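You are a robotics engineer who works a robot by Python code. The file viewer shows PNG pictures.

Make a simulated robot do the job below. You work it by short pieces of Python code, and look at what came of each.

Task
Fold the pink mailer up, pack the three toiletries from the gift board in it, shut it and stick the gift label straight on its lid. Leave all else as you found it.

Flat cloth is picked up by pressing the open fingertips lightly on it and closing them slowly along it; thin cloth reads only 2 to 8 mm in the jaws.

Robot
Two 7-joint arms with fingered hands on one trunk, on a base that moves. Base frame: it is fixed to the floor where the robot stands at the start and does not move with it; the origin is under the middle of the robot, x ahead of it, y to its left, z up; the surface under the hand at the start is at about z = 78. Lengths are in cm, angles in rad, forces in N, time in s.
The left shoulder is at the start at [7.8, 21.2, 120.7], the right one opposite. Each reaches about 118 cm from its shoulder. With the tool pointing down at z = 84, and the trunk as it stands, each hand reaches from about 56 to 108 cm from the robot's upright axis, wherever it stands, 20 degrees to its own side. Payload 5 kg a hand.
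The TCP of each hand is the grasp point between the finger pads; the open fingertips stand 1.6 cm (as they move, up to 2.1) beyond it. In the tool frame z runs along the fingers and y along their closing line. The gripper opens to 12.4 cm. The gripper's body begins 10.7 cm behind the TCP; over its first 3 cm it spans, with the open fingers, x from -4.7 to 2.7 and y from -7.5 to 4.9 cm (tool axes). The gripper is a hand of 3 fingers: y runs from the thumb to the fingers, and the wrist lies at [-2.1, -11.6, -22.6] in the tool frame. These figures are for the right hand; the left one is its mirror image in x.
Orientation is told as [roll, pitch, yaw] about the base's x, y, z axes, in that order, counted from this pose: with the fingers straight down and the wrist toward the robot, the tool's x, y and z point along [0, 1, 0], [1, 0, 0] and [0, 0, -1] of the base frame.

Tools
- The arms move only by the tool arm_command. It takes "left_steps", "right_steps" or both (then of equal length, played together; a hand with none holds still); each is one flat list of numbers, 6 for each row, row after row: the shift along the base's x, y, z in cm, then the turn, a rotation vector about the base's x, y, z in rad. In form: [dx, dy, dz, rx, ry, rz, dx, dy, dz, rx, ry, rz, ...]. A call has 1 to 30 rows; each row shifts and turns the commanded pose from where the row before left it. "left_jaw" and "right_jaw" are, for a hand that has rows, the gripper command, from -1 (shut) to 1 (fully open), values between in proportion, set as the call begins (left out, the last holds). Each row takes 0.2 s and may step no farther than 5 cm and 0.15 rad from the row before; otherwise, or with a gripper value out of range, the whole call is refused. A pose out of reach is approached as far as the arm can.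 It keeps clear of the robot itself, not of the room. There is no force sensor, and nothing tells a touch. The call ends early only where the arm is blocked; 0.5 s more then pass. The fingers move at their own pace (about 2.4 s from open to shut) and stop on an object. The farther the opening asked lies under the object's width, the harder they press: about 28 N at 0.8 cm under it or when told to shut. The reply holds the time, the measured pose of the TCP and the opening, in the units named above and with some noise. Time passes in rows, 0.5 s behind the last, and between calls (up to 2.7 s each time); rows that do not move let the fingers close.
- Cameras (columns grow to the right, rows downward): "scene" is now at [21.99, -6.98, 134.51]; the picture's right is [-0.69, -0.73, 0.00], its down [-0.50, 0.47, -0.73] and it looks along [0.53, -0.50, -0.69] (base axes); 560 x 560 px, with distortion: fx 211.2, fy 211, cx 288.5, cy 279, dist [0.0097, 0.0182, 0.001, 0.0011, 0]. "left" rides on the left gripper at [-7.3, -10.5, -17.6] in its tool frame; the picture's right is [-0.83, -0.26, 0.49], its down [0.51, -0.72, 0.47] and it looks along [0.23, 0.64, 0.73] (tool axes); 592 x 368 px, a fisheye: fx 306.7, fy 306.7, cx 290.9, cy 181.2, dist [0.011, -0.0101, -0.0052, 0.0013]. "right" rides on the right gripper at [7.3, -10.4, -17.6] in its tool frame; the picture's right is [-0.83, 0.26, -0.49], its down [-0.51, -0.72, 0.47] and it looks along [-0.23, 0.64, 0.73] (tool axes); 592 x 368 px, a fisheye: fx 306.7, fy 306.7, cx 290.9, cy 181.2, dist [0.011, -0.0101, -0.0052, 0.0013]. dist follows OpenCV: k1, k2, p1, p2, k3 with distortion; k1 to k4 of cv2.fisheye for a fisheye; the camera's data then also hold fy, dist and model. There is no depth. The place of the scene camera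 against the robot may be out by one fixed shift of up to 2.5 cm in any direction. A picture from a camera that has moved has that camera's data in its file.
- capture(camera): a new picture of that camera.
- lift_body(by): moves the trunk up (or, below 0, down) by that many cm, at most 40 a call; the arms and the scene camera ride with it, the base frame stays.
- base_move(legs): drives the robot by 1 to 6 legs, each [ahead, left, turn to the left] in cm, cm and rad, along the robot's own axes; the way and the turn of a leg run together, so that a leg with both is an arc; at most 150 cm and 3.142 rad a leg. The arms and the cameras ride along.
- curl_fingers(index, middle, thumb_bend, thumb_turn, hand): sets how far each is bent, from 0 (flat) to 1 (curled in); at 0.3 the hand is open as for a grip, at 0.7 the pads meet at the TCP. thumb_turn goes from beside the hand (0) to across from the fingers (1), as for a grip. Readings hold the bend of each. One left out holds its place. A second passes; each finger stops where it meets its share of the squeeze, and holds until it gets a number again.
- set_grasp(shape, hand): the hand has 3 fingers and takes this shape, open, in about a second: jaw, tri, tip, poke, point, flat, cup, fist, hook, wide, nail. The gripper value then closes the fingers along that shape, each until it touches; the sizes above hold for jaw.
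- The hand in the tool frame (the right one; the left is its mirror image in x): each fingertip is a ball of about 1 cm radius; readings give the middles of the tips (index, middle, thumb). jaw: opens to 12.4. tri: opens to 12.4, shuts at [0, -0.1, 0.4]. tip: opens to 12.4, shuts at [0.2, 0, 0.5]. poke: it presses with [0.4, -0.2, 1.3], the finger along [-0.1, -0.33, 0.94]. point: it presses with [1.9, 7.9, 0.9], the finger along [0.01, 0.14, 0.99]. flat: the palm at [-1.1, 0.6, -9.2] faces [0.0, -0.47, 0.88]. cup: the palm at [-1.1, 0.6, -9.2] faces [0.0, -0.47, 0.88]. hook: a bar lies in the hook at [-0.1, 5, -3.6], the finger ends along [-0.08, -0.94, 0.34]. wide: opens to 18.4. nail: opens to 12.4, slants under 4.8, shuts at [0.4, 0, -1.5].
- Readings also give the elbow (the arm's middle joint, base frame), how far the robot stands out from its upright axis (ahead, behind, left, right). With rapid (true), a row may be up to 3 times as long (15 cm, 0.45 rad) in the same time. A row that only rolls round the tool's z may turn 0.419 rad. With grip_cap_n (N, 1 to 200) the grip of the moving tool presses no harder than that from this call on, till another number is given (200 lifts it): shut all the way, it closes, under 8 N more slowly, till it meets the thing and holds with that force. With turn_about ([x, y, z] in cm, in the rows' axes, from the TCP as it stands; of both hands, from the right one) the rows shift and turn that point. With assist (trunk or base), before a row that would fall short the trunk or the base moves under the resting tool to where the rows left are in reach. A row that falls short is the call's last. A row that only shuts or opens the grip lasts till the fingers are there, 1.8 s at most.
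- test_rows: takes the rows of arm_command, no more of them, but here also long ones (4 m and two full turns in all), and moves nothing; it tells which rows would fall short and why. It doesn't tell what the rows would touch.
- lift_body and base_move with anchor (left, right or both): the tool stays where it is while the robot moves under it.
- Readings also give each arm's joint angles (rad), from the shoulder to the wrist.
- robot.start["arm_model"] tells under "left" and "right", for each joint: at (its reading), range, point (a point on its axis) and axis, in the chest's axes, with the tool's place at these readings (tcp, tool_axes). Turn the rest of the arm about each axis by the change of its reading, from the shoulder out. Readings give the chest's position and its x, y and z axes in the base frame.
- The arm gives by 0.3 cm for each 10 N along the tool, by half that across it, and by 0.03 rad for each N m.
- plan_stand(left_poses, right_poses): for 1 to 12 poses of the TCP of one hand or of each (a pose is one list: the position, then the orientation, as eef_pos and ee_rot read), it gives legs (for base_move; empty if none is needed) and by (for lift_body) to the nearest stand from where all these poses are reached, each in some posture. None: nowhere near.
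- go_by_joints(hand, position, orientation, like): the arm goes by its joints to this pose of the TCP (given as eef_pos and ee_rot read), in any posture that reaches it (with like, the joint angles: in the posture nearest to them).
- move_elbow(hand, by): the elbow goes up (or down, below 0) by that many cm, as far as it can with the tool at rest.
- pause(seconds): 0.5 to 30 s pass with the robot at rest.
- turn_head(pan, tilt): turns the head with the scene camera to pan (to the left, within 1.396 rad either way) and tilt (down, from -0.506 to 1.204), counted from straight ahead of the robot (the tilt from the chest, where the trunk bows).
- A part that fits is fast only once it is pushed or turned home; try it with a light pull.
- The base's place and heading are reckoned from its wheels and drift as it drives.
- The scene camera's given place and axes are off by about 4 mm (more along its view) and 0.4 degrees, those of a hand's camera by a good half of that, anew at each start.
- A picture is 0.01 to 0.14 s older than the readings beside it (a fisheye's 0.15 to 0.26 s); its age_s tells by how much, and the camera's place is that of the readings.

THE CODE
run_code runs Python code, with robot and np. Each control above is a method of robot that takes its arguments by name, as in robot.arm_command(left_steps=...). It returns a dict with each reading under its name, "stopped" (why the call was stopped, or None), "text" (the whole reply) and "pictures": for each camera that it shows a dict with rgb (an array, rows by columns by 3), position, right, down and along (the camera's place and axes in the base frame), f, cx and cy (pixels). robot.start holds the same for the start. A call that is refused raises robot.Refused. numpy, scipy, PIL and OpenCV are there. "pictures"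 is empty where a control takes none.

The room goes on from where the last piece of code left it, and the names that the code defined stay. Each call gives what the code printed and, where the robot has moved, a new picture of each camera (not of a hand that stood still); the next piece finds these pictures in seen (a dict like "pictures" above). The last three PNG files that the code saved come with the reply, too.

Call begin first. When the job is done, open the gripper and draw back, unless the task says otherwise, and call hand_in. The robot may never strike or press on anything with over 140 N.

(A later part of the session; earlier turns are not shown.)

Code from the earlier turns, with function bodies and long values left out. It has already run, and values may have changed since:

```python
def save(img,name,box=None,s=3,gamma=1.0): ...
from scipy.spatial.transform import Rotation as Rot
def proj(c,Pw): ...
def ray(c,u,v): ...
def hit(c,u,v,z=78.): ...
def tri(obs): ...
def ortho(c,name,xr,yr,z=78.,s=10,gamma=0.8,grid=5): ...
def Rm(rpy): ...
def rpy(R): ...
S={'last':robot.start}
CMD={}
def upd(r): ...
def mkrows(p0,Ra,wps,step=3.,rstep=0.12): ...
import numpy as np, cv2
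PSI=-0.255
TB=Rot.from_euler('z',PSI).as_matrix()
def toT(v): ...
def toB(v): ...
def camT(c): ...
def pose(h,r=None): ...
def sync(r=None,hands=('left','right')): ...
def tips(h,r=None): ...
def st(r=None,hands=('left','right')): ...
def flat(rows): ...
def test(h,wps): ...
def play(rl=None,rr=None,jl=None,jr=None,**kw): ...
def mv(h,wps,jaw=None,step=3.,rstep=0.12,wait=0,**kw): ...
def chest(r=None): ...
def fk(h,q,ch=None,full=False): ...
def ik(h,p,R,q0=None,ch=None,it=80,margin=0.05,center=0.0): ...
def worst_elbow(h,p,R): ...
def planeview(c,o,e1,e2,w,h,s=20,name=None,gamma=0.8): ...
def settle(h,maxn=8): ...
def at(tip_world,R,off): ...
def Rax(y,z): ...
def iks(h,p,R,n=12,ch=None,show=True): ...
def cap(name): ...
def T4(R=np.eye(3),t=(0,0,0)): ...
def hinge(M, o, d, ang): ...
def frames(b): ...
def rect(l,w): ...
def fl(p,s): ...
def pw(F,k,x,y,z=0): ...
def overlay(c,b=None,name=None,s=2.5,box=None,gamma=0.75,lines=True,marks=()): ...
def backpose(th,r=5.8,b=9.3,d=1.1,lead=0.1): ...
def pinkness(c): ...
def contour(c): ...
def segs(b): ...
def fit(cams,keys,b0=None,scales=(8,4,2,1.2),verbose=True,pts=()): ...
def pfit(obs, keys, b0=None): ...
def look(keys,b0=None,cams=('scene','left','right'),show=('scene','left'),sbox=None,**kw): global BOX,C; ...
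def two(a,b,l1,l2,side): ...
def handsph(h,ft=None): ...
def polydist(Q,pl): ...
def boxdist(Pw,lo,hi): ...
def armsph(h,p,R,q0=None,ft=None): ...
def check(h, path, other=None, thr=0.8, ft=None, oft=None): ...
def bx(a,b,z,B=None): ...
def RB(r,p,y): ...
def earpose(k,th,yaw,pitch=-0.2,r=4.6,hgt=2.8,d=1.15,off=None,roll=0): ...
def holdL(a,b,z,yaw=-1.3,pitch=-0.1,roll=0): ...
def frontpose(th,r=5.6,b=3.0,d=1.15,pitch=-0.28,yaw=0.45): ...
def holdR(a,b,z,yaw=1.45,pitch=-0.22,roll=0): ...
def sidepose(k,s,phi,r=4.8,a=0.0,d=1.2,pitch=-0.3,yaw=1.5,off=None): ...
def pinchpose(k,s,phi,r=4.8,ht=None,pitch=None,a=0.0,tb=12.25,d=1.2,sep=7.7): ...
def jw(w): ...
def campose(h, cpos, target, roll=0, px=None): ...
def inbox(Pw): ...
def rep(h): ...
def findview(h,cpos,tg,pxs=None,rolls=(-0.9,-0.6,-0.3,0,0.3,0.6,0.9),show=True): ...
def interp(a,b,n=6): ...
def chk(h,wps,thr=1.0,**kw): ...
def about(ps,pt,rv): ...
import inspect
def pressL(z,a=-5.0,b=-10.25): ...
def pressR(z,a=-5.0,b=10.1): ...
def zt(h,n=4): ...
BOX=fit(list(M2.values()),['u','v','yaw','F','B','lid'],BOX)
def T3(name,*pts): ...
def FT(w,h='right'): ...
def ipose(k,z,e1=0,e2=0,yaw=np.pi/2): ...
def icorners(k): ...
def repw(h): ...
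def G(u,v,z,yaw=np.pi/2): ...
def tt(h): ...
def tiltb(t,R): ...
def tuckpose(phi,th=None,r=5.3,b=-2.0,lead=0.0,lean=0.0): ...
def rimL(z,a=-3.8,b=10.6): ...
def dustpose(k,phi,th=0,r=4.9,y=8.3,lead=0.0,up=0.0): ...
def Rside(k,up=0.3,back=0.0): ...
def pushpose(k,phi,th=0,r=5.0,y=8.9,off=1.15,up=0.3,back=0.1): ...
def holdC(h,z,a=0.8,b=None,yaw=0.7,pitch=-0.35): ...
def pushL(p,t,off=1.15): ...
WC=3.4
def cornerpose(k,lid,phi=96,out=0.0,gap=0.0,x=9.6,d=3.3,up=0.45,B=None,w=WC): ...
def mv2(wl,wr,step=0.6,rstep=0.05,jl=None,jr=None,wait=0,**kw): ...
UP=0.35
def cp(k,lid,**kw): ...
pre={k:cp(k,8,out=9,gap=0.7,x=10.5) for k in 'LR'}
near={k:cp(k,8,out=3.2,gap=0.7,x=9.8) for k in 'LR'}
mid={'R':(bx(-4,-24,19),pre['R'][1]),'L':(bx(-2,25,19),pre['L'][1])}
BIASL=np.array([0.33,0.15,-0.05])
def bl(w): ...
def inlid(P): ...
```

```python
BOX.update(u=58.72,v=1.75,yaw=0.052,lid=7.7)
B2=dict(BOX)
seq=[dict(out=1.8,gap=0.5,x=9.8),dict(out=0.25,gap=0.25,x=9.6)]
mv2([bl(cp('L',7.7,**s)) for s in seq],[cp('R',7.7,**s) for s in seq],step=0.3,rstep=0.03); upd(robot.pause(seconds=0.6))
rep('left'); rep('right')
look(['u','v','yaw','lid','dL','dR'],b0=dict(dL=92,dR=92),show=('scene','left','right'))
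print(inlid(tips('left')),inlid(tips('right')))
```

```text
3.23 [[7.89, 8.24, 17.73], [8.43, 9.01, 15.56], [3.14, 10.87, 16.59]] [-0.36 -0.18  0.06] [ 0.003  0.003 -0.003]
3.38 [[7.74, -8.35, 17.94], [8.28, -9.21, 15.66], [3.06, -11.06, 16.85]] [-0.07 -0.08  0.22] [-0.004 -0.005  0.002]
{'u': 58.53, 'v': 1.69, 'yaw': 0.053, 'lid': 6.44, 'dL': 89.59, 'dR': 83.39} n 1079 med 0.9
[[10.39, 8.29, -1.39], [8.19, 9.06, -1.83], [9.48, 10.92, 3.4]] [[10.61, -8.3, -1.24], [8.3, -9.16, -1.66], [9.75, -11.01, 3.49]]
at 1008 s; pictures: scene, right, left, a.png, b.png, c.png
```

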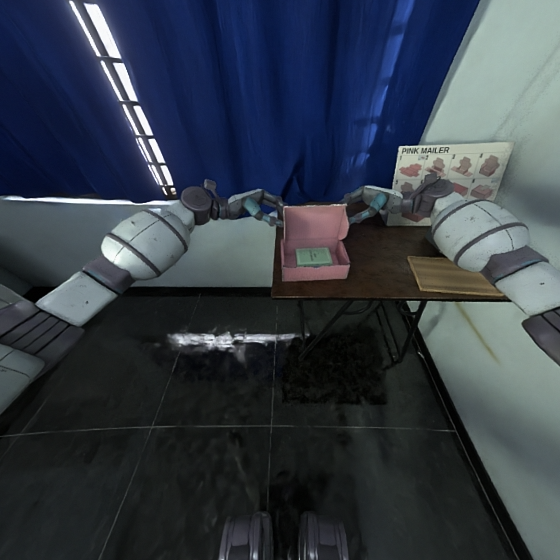

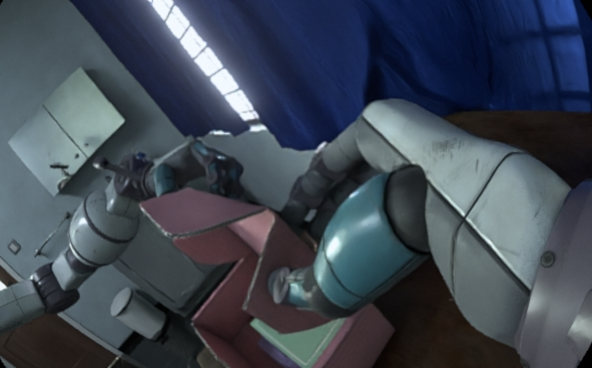

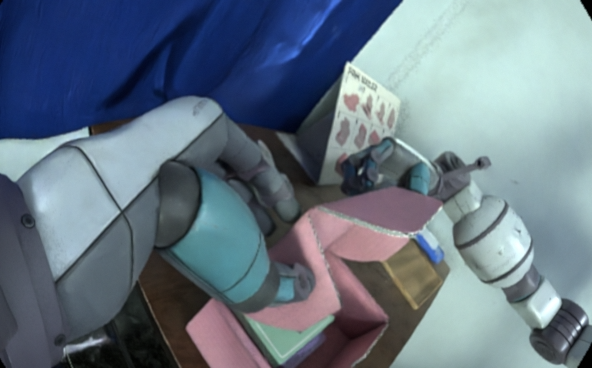

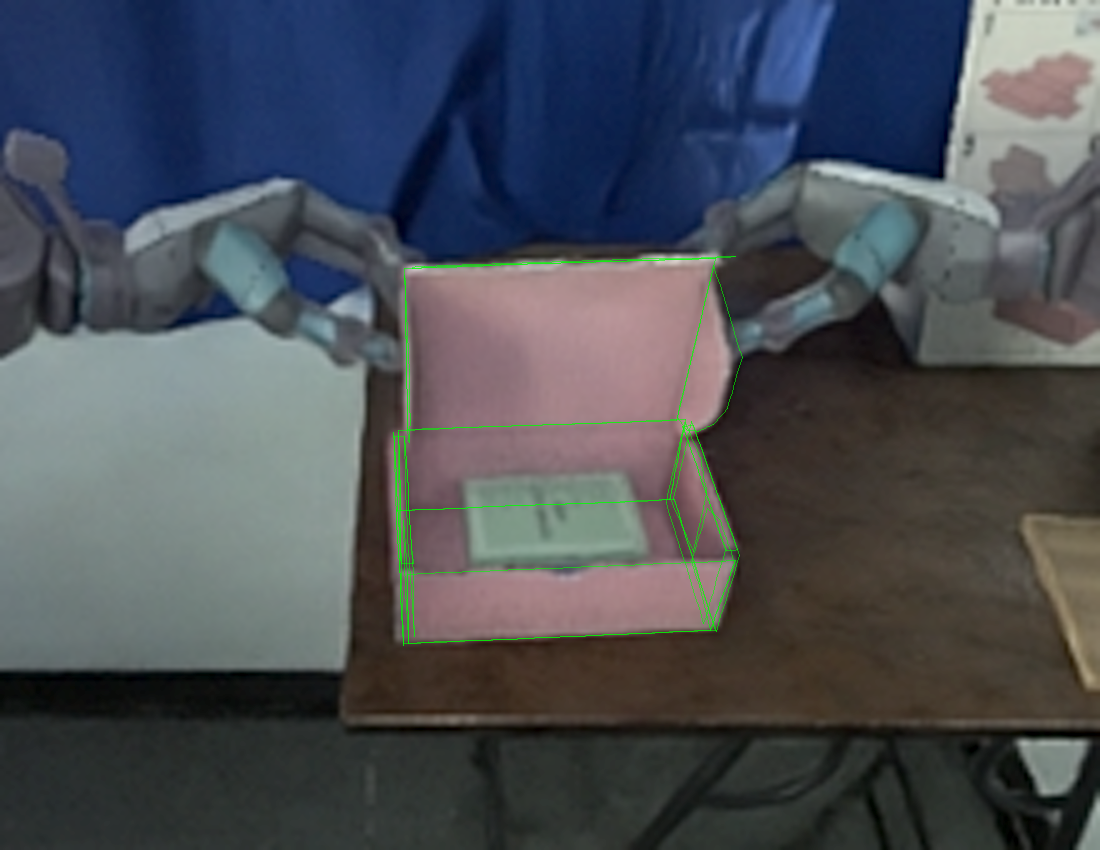

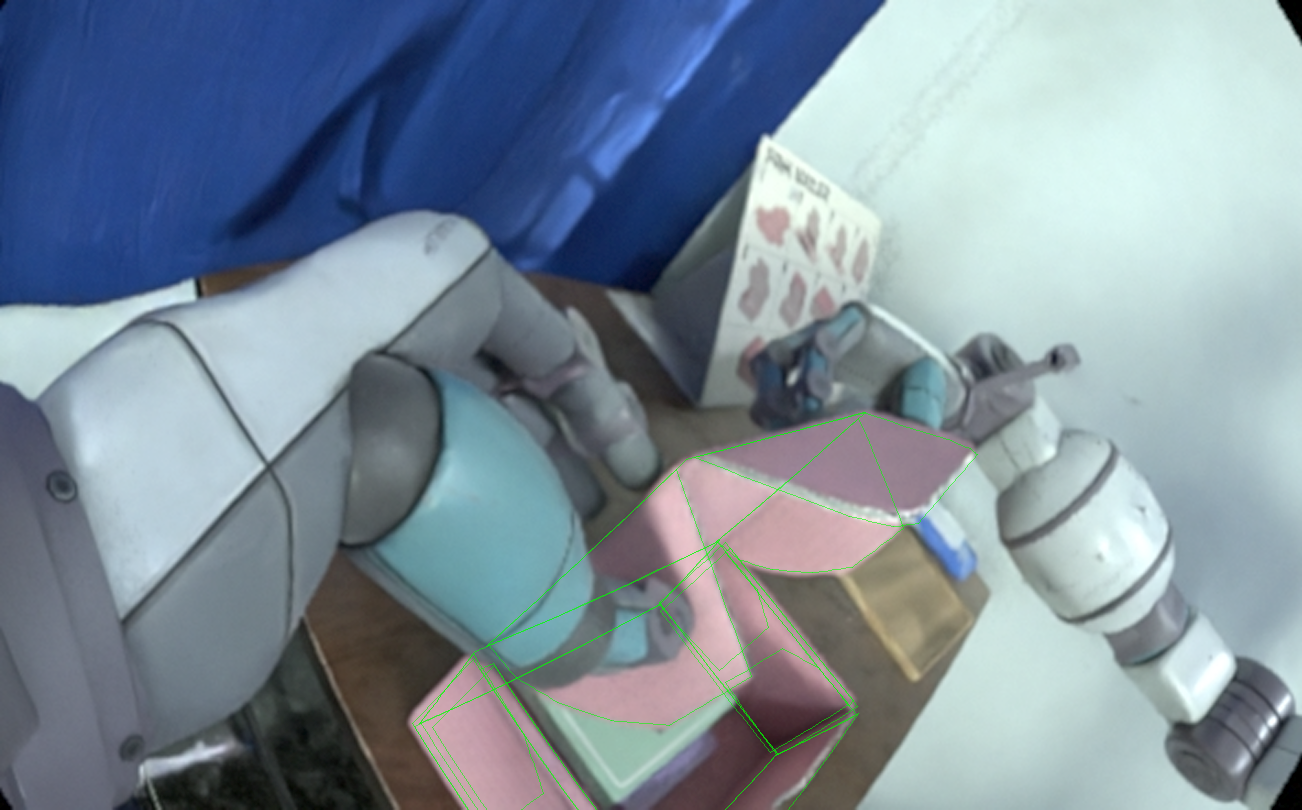

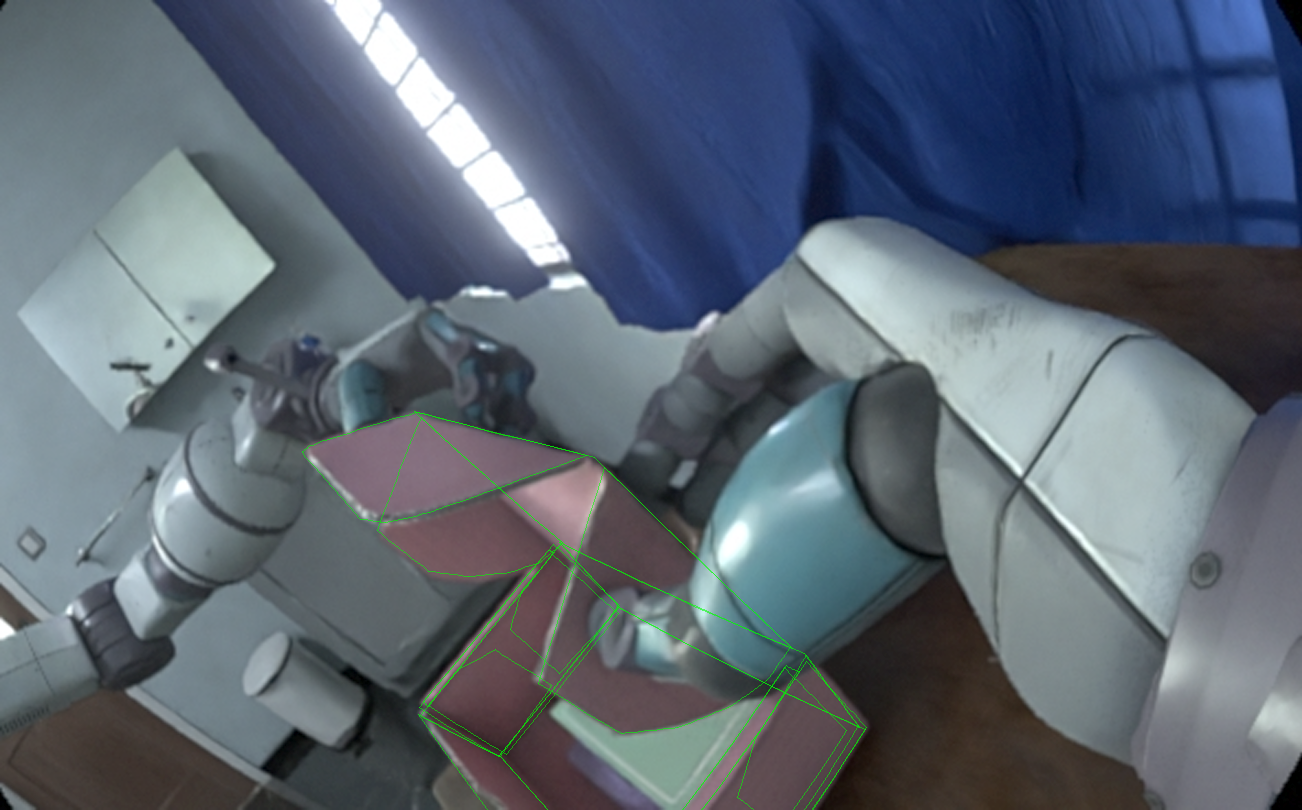

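```python
BOX.update(u=58.65,v=1.75,yaw=0.052,lid=7.5)
OUT={'L':-0.2,'R':-0.35}
mv2([bl(cp('L',7.5,out=OUT['L'],gap=0.1))],[cp('R',7.5,out=OUT['R'],gap=0.1)],step=0.15,rstep=0.02); upd(robot.pause(seconds=0.5))
B2=dict(BOX)
look(['u','v','yaw','lid','dL','dR'],b0=dict(dL=96,dR=95),show=())
print(inlid(tips('left')),inlid(tips('right')))
BOX.update(B2)
seq=[(12,86.6,9.55),(17,87,9.5),(22,87.3,9.45)]
mv2([bl(cp('L',l,out=OUT['L'],B=b,x=x)) for l,b,x in seq],[cp('R',l,out=OUT['R'],B=b,x=x) for l,b,x in seq],step=0.35,rstep=0.03); upd(robot.pause(seconds=0.5))
rep('left'); rep('right')
look(['u','v','yaw','lid','dL','dR'],b0=dict(dL=96,dR=95,lid=22,B=87.3),show=('scene','left','right'))
print(inlid(tips('left')),inlid(tips('right')))
```

```text
{'u': 58.59, 'v': 1.75, 'yaw': 0.046, 'lid': 7.4, 'dL': 90.11, 'dR': 89.62} n 981 med 0.9
[[10.44, 7.56, -1.2], [8.23, 8.3, -1.64], [9.71, 10.46, 3.47]] [[10.54, -7.54, -1.33], [8.22, -8.37, -1.76], [9.75, -10.39, 3.23]]
3.26 [[4.88, 7.6, 17.3], [6.03, 8.34, 15.36], [0.78, 10.71, 15.04]] [-0.32  0.04  0.03] [ 0.003  0.008 -0.003]
3.36 [[4.92, -7.28, 17.41], [5.99, -8.12, 15.31], [0.8, -10.35, 15.17]] [ 0.06 -0.02  0.05] [-0.006 -0.005  0.003]
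{'u': 58.68, 'v': 1.65, 'yaw': 0.035, 'lid': 19.55, 'dL': 88.75, 'dR': 95.04} n 1055 med 0.8
[[10.27, 7.79, -0.63], [8.08, 8.54, -1.16], [9.31, 10.82, 4.0]] [[10.28, -7.09, -0.94], [7.96, -7.92, -1.38], [9.32, -10.24, 3.59]]
at 1014 s; pictures: scene, right, left, a.png, b.png, c.png
```

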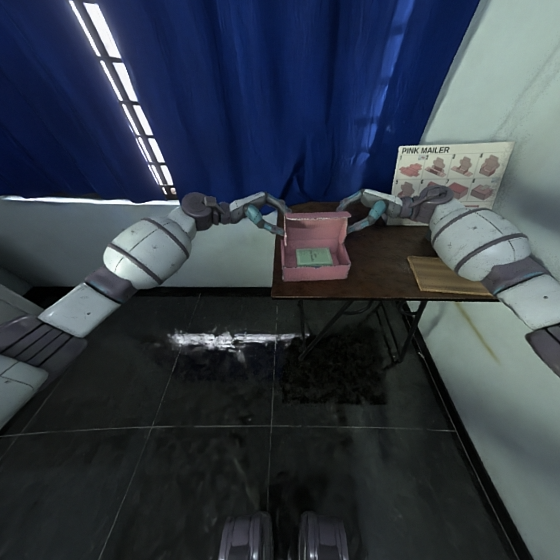

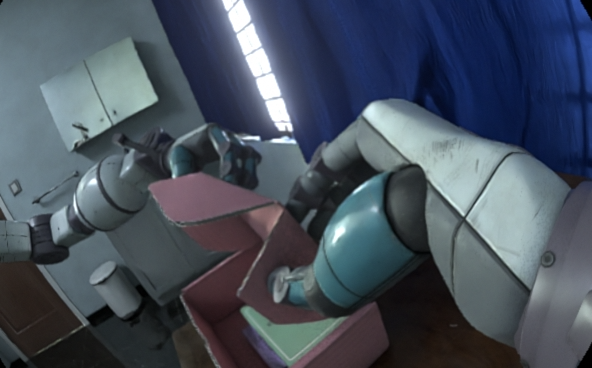

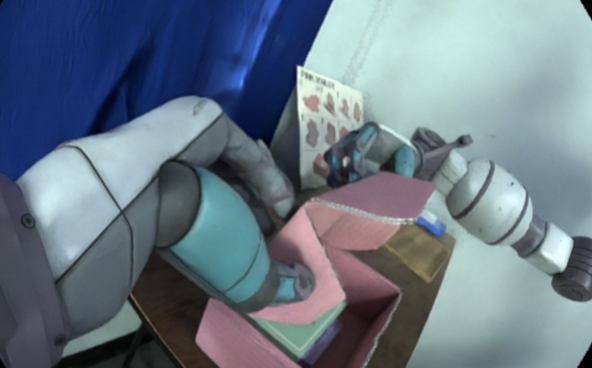

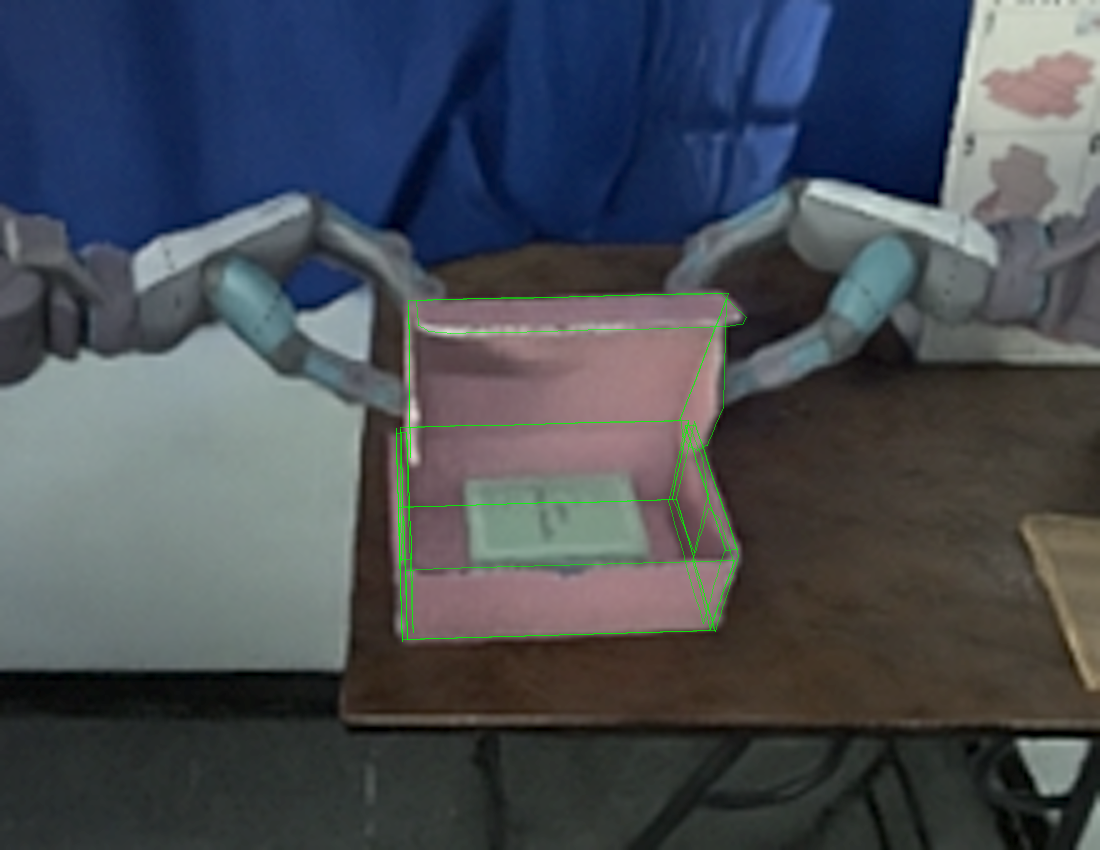

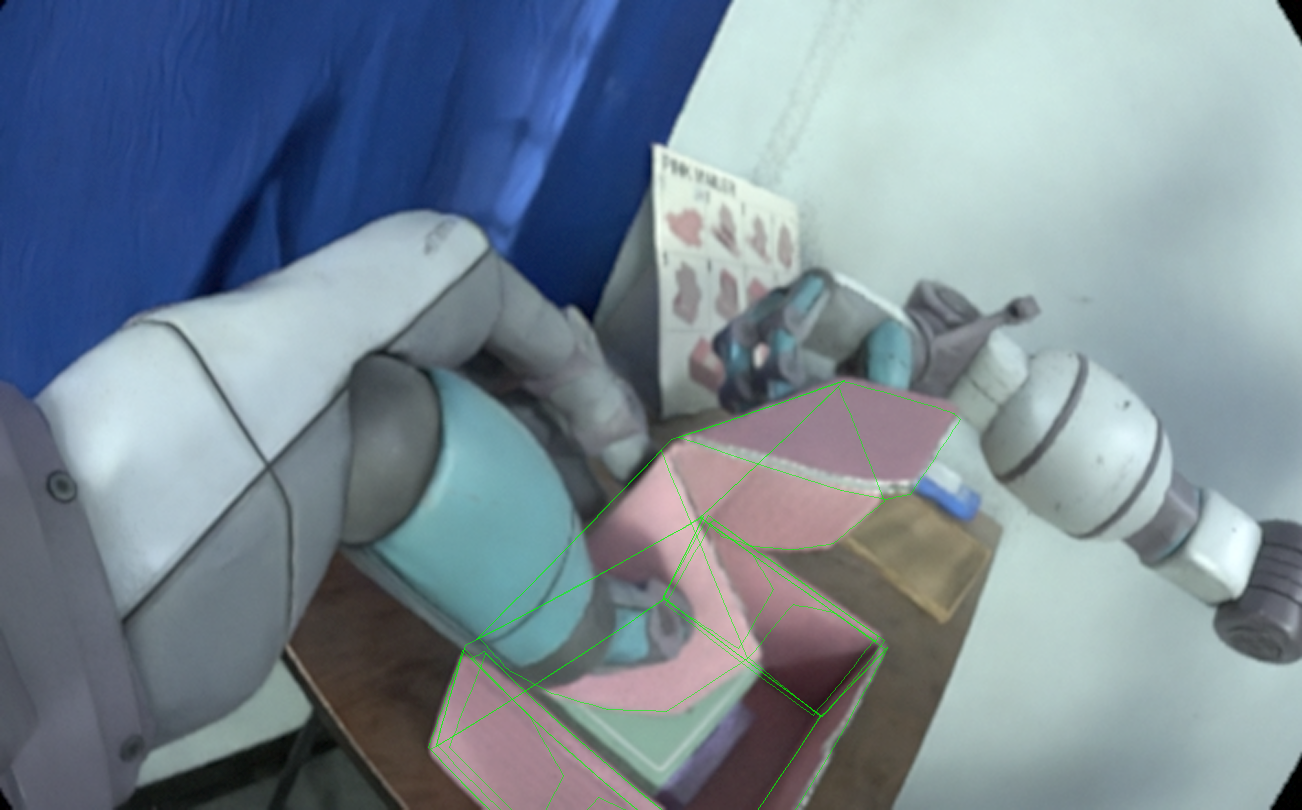

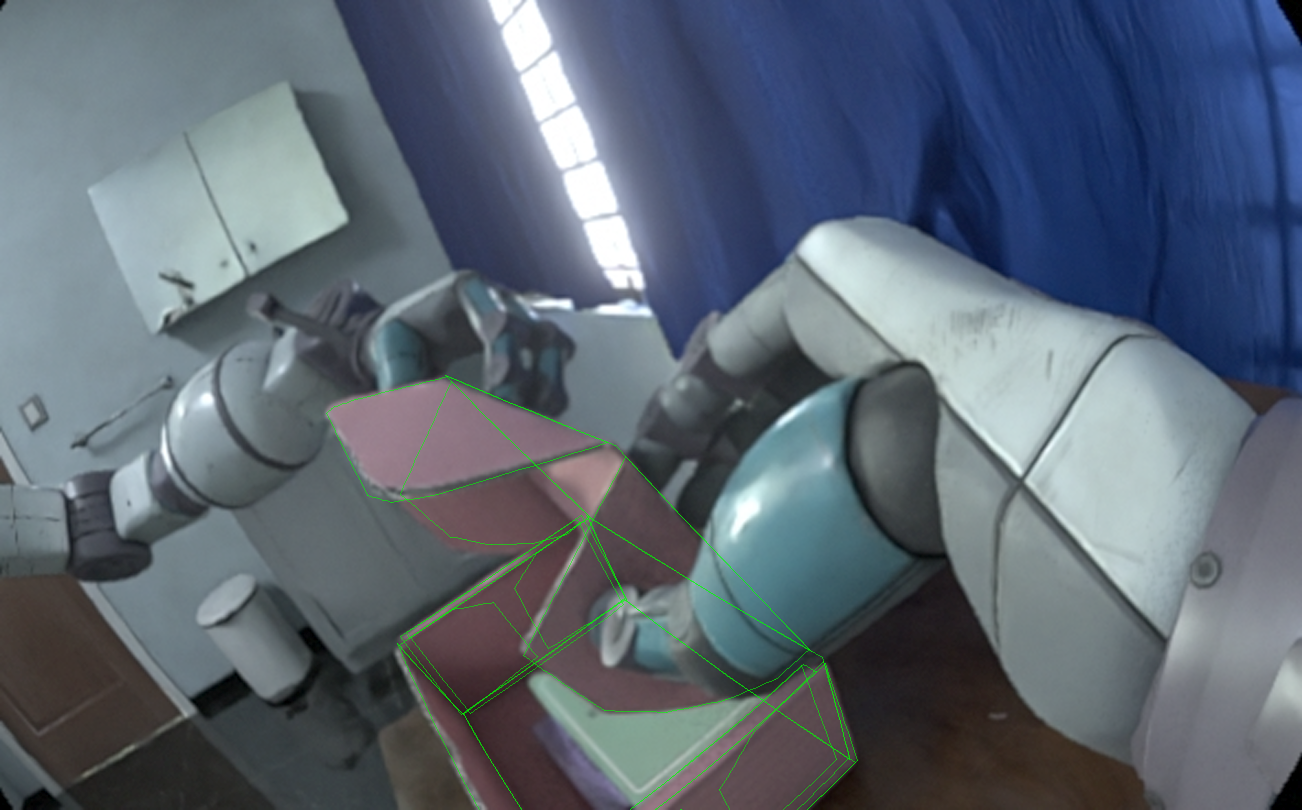

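```python
import inspect
BOX.update(B2)
print(BOX)
st()
rep('left') if False else None
print(CMD.keys(), OUT, WC, BIASL)
```

```text
{'u': 58.65, 'v': 1.75, 'yaw': 0.052, 'z': 78.1, 'F': 86, 'B': 86.4, 'lid': 7.5, 'tuck': 57, 'dL': 89.594, 'dR': 83.393, 'eFL': 90, 'eFR': 90, 'eBL': 88, 'eBR': 87, 'sL': 90, 'sR': 90, 'rL': 90, 'rR': 90, 'iL': 90, 'iR': 90}
left p [61.39 11.54 94.16] rpy [-1.052 -0.284 -0.489] w 3.26 err [-0.32  0.04  0.03] [ 0.003  0.008 -0.003] 
   q [1.339, 0.581, -0.794, 1.44, 2.014, -0.812, -0.089] el [20. 57. 94.] bend [0.59, 0.59, 0.6, 1.0] 
   tips [[63.12, 9.6, 95.4], [64.23, 10.39, 93.46], [58.87, 12.48, 93.14]]
right p [62.42 -7.38 94.23] rpy [ 1.043 -0.293  0.595] w 3.36 err [ 0.06 -0.02  0.05] [-0.006 -0.005  0.003] 
   q [1.382, 0.702, -0.716, 1.176, 2.265, -1.197, -0.379] el [ 19. -39.  98.] bend [0.59, 0.59, 0.59, 1.0] 
   tips [[63.94, -5.27, 95.51], [65.06, -6.05, 93.41], [59.99, -8.55, 93.27]]
dict_keys(['left', 'right']) {'L': -0.2, 'R': -0.35} 3.4 [ 0.33  0.15 -0.05]
at 1014 s; pictures: none, as the robot has not moved
```

```python
BOX.update(dict(lid=21.5,B=87.3,dL=95,dR=95))
look([],show=('scene','left','right'))
rep('left');rep('right')
```

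```text
3.26 [[4.88, 7.6, 17.3], [6.03, 8.34, 15.36], [0.78, 10.71, 15.04]] [-0.32  0.04  0.03] [ 0.003  0.008 -0.003]
3.36 [[4.92, -7.28, 17.41], [5.99, -8.12, 15.31], [0.8, -10.35, 15.17]] [ 0.06 -0.02  0.05] [-0.006 -0.005  0.003]
at 1014 s; pictures: a.png, b.png, c.png
```

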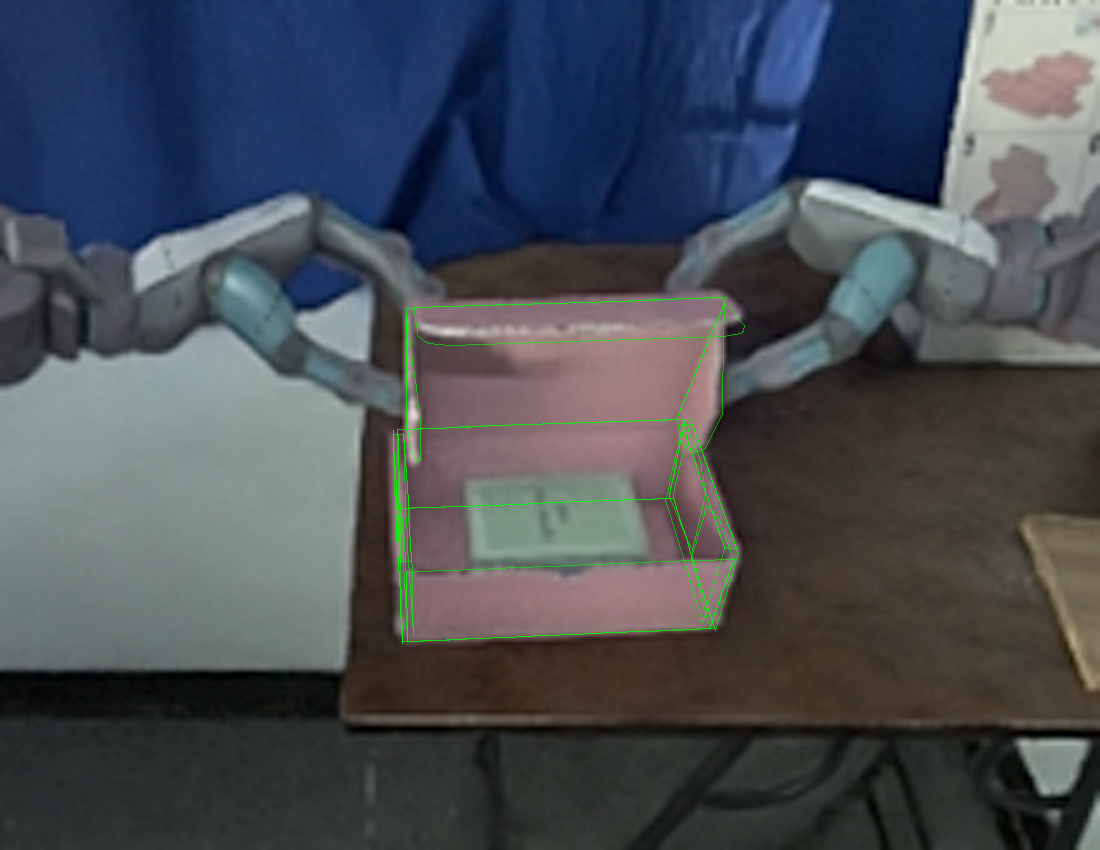

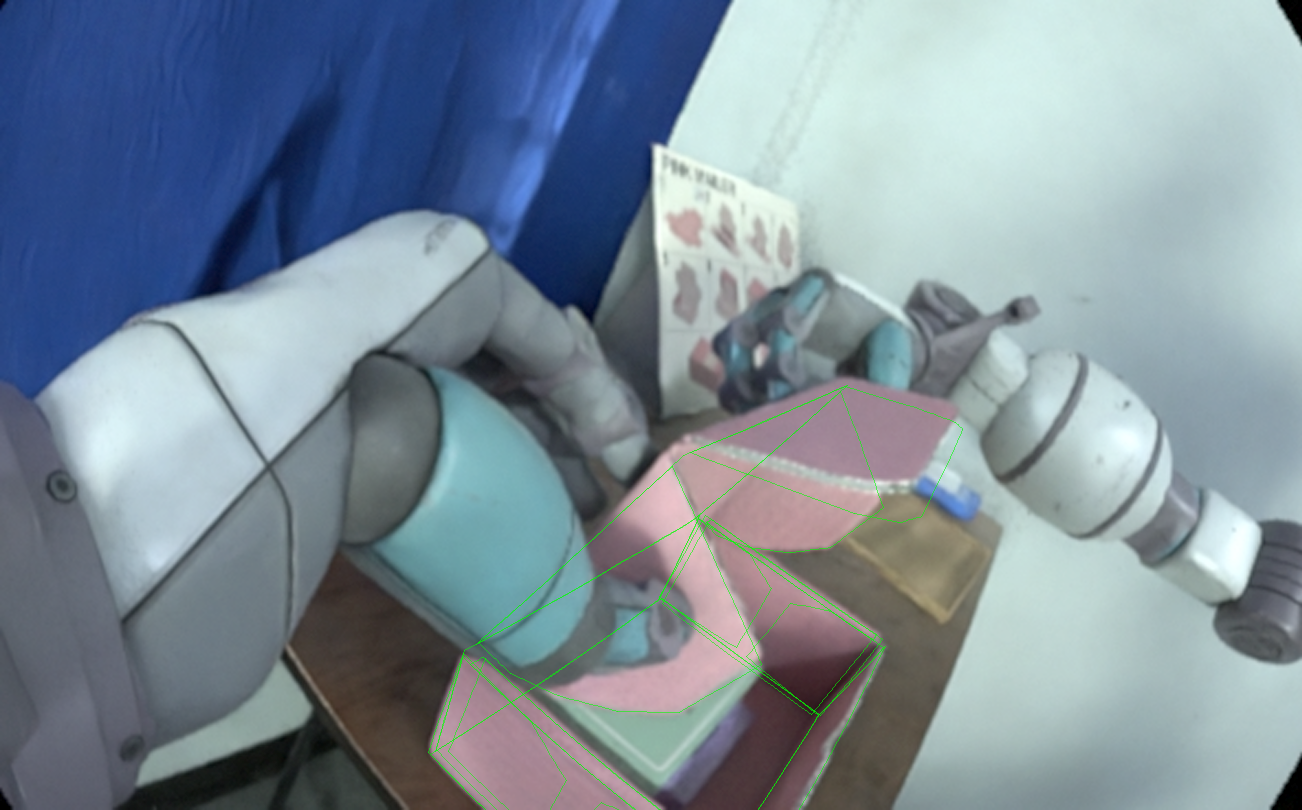

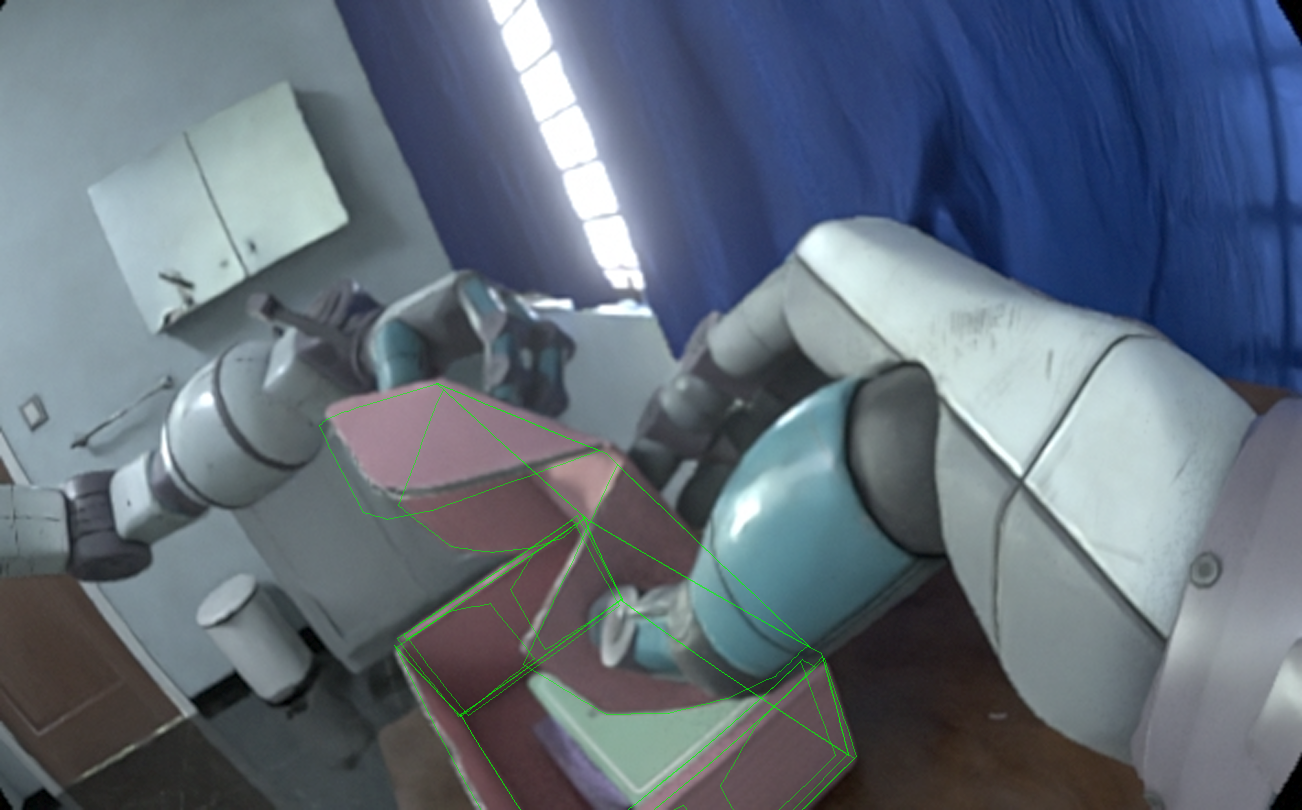

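```python
BOX.update(B2)
seq=[(26,87.5,9.42),(30,87.7,9.4),(34,87.9,9.38),(38,88.0,9.36)]
print(mv2([bl(cp('L',l,out=OUT['L'],B=b,x=x)) for l,b,x in seq],[cp('R',l,out=OUT['R'],B=b,x=x) for l,b,x in seq],step=0.35,rstep=0.03,wait=2))
rep('left');rep('right')
BOX.update(dict(lid=37.5,B=88,dL=95,dR=95,tuck=50))
look([],show=('scene','left','right'))
```

```text
[0. 0.]
3.43 [[2.1, 7.46, 16.32], [3.76, 8.19, 14.79], [-1.07, 10.64, 13.08]] [-0.26 -0.1   0.18] [ 0.005  0.006 -0.001]
3.25 [[1.84, -7.39, 16.25], [3.48, -8.36, 14.55], [-1.2, -10.48, 13.05]] [-0.08 -0.08  0.05] [-0.003 -0.006  0.001]
at 1017 s; pictures: scene, right, left, a.png, b.png, c.png
```

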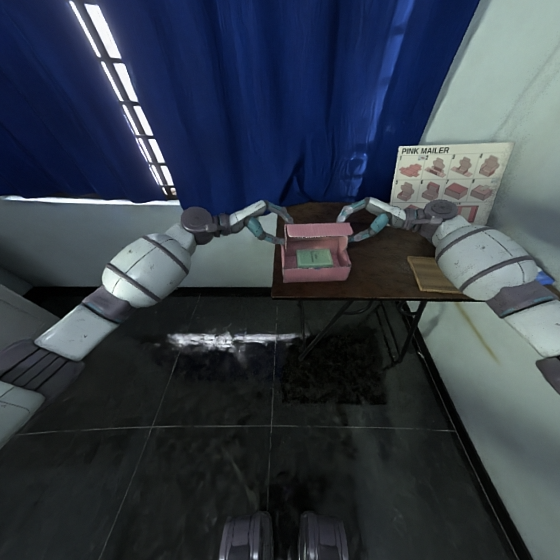

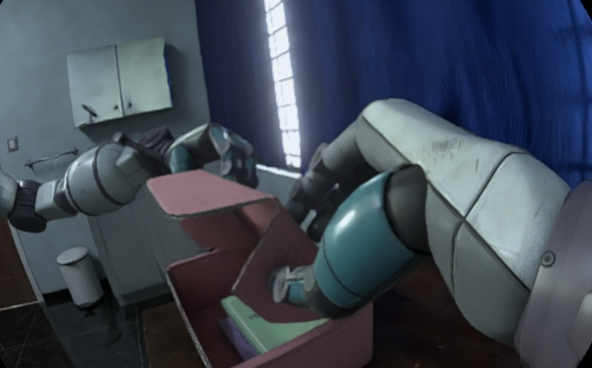

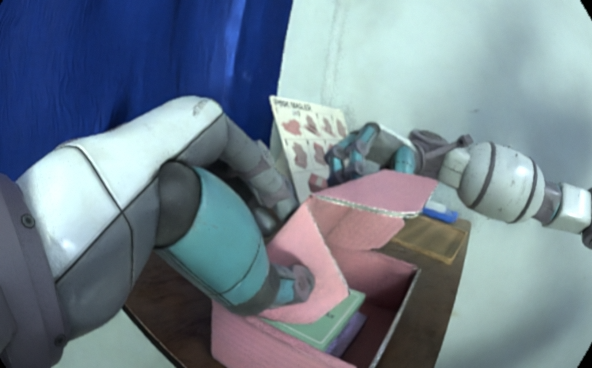

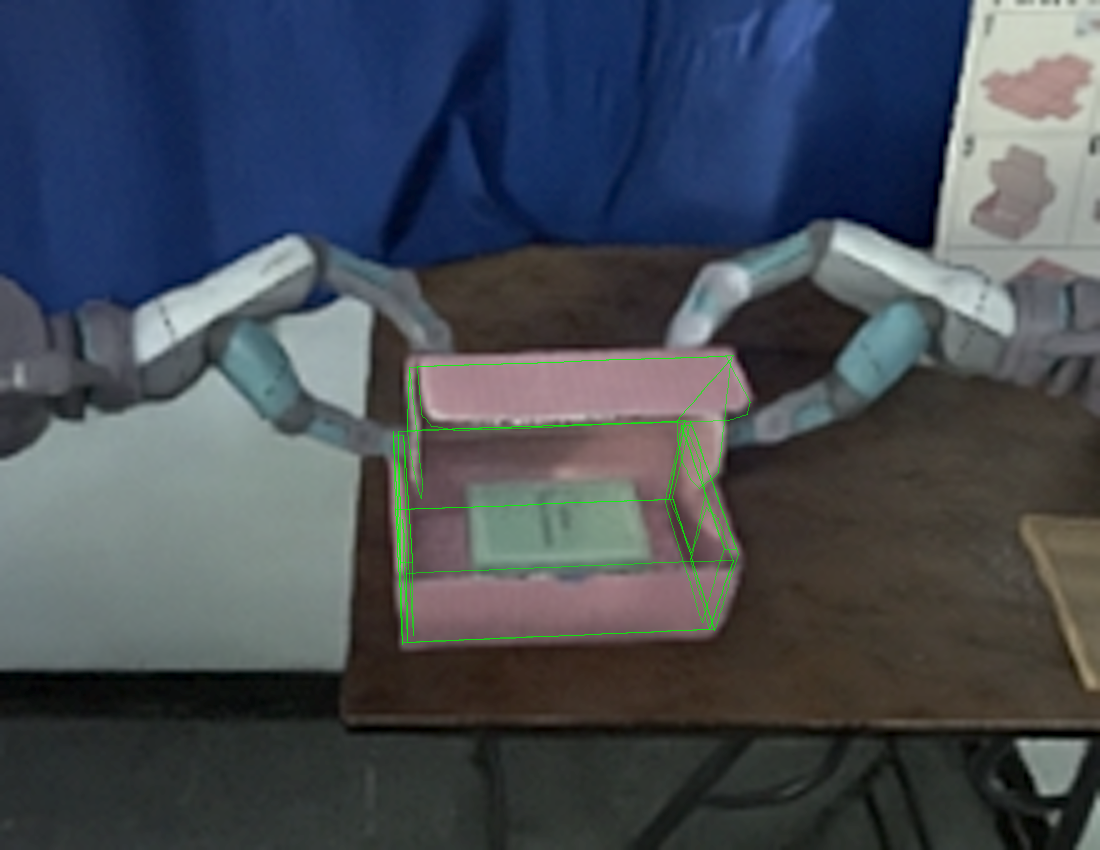

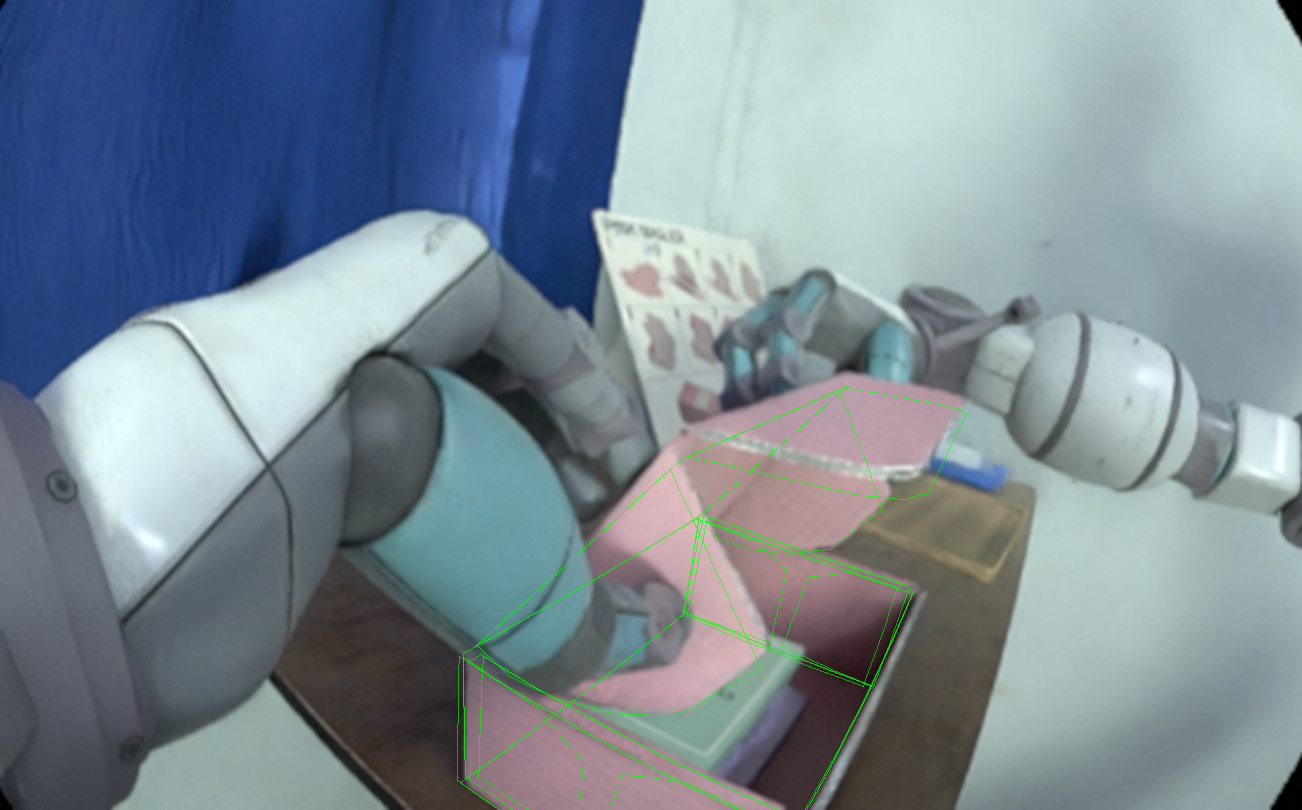

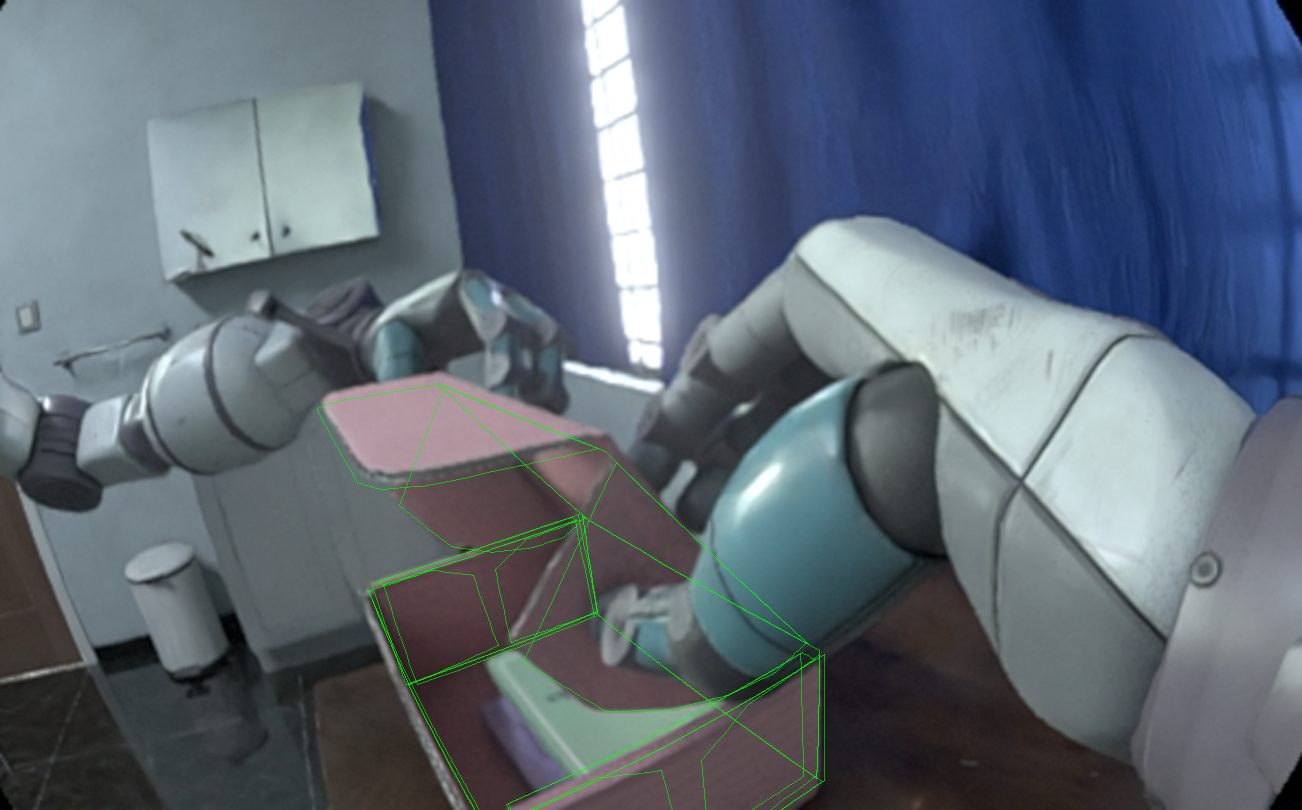

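```python
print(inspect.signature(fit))
look(['u','v','yaw','lid','B','tuck'],b0=dict(u=58.25,lid=35.5),show=('scene','left','right'))
print({k:round(v,3) for k,v in BOX.items()})
```

```text
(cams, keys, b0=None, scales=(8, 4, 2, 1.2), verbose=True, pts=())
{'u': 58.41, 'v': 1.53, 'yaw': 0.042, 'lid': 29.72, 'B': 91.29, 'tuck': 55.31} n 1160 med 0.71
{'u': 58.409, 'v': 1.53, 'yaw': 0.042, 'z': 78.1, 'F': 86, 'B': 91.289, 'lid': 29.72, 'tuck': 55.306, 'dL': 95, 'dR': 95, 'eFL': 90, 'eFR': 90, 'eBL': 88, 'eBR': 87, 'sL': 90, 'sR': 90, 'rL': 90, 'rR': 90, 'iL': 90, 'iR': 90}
at 1017 s; pictures: a.png, b.png, c.png
```

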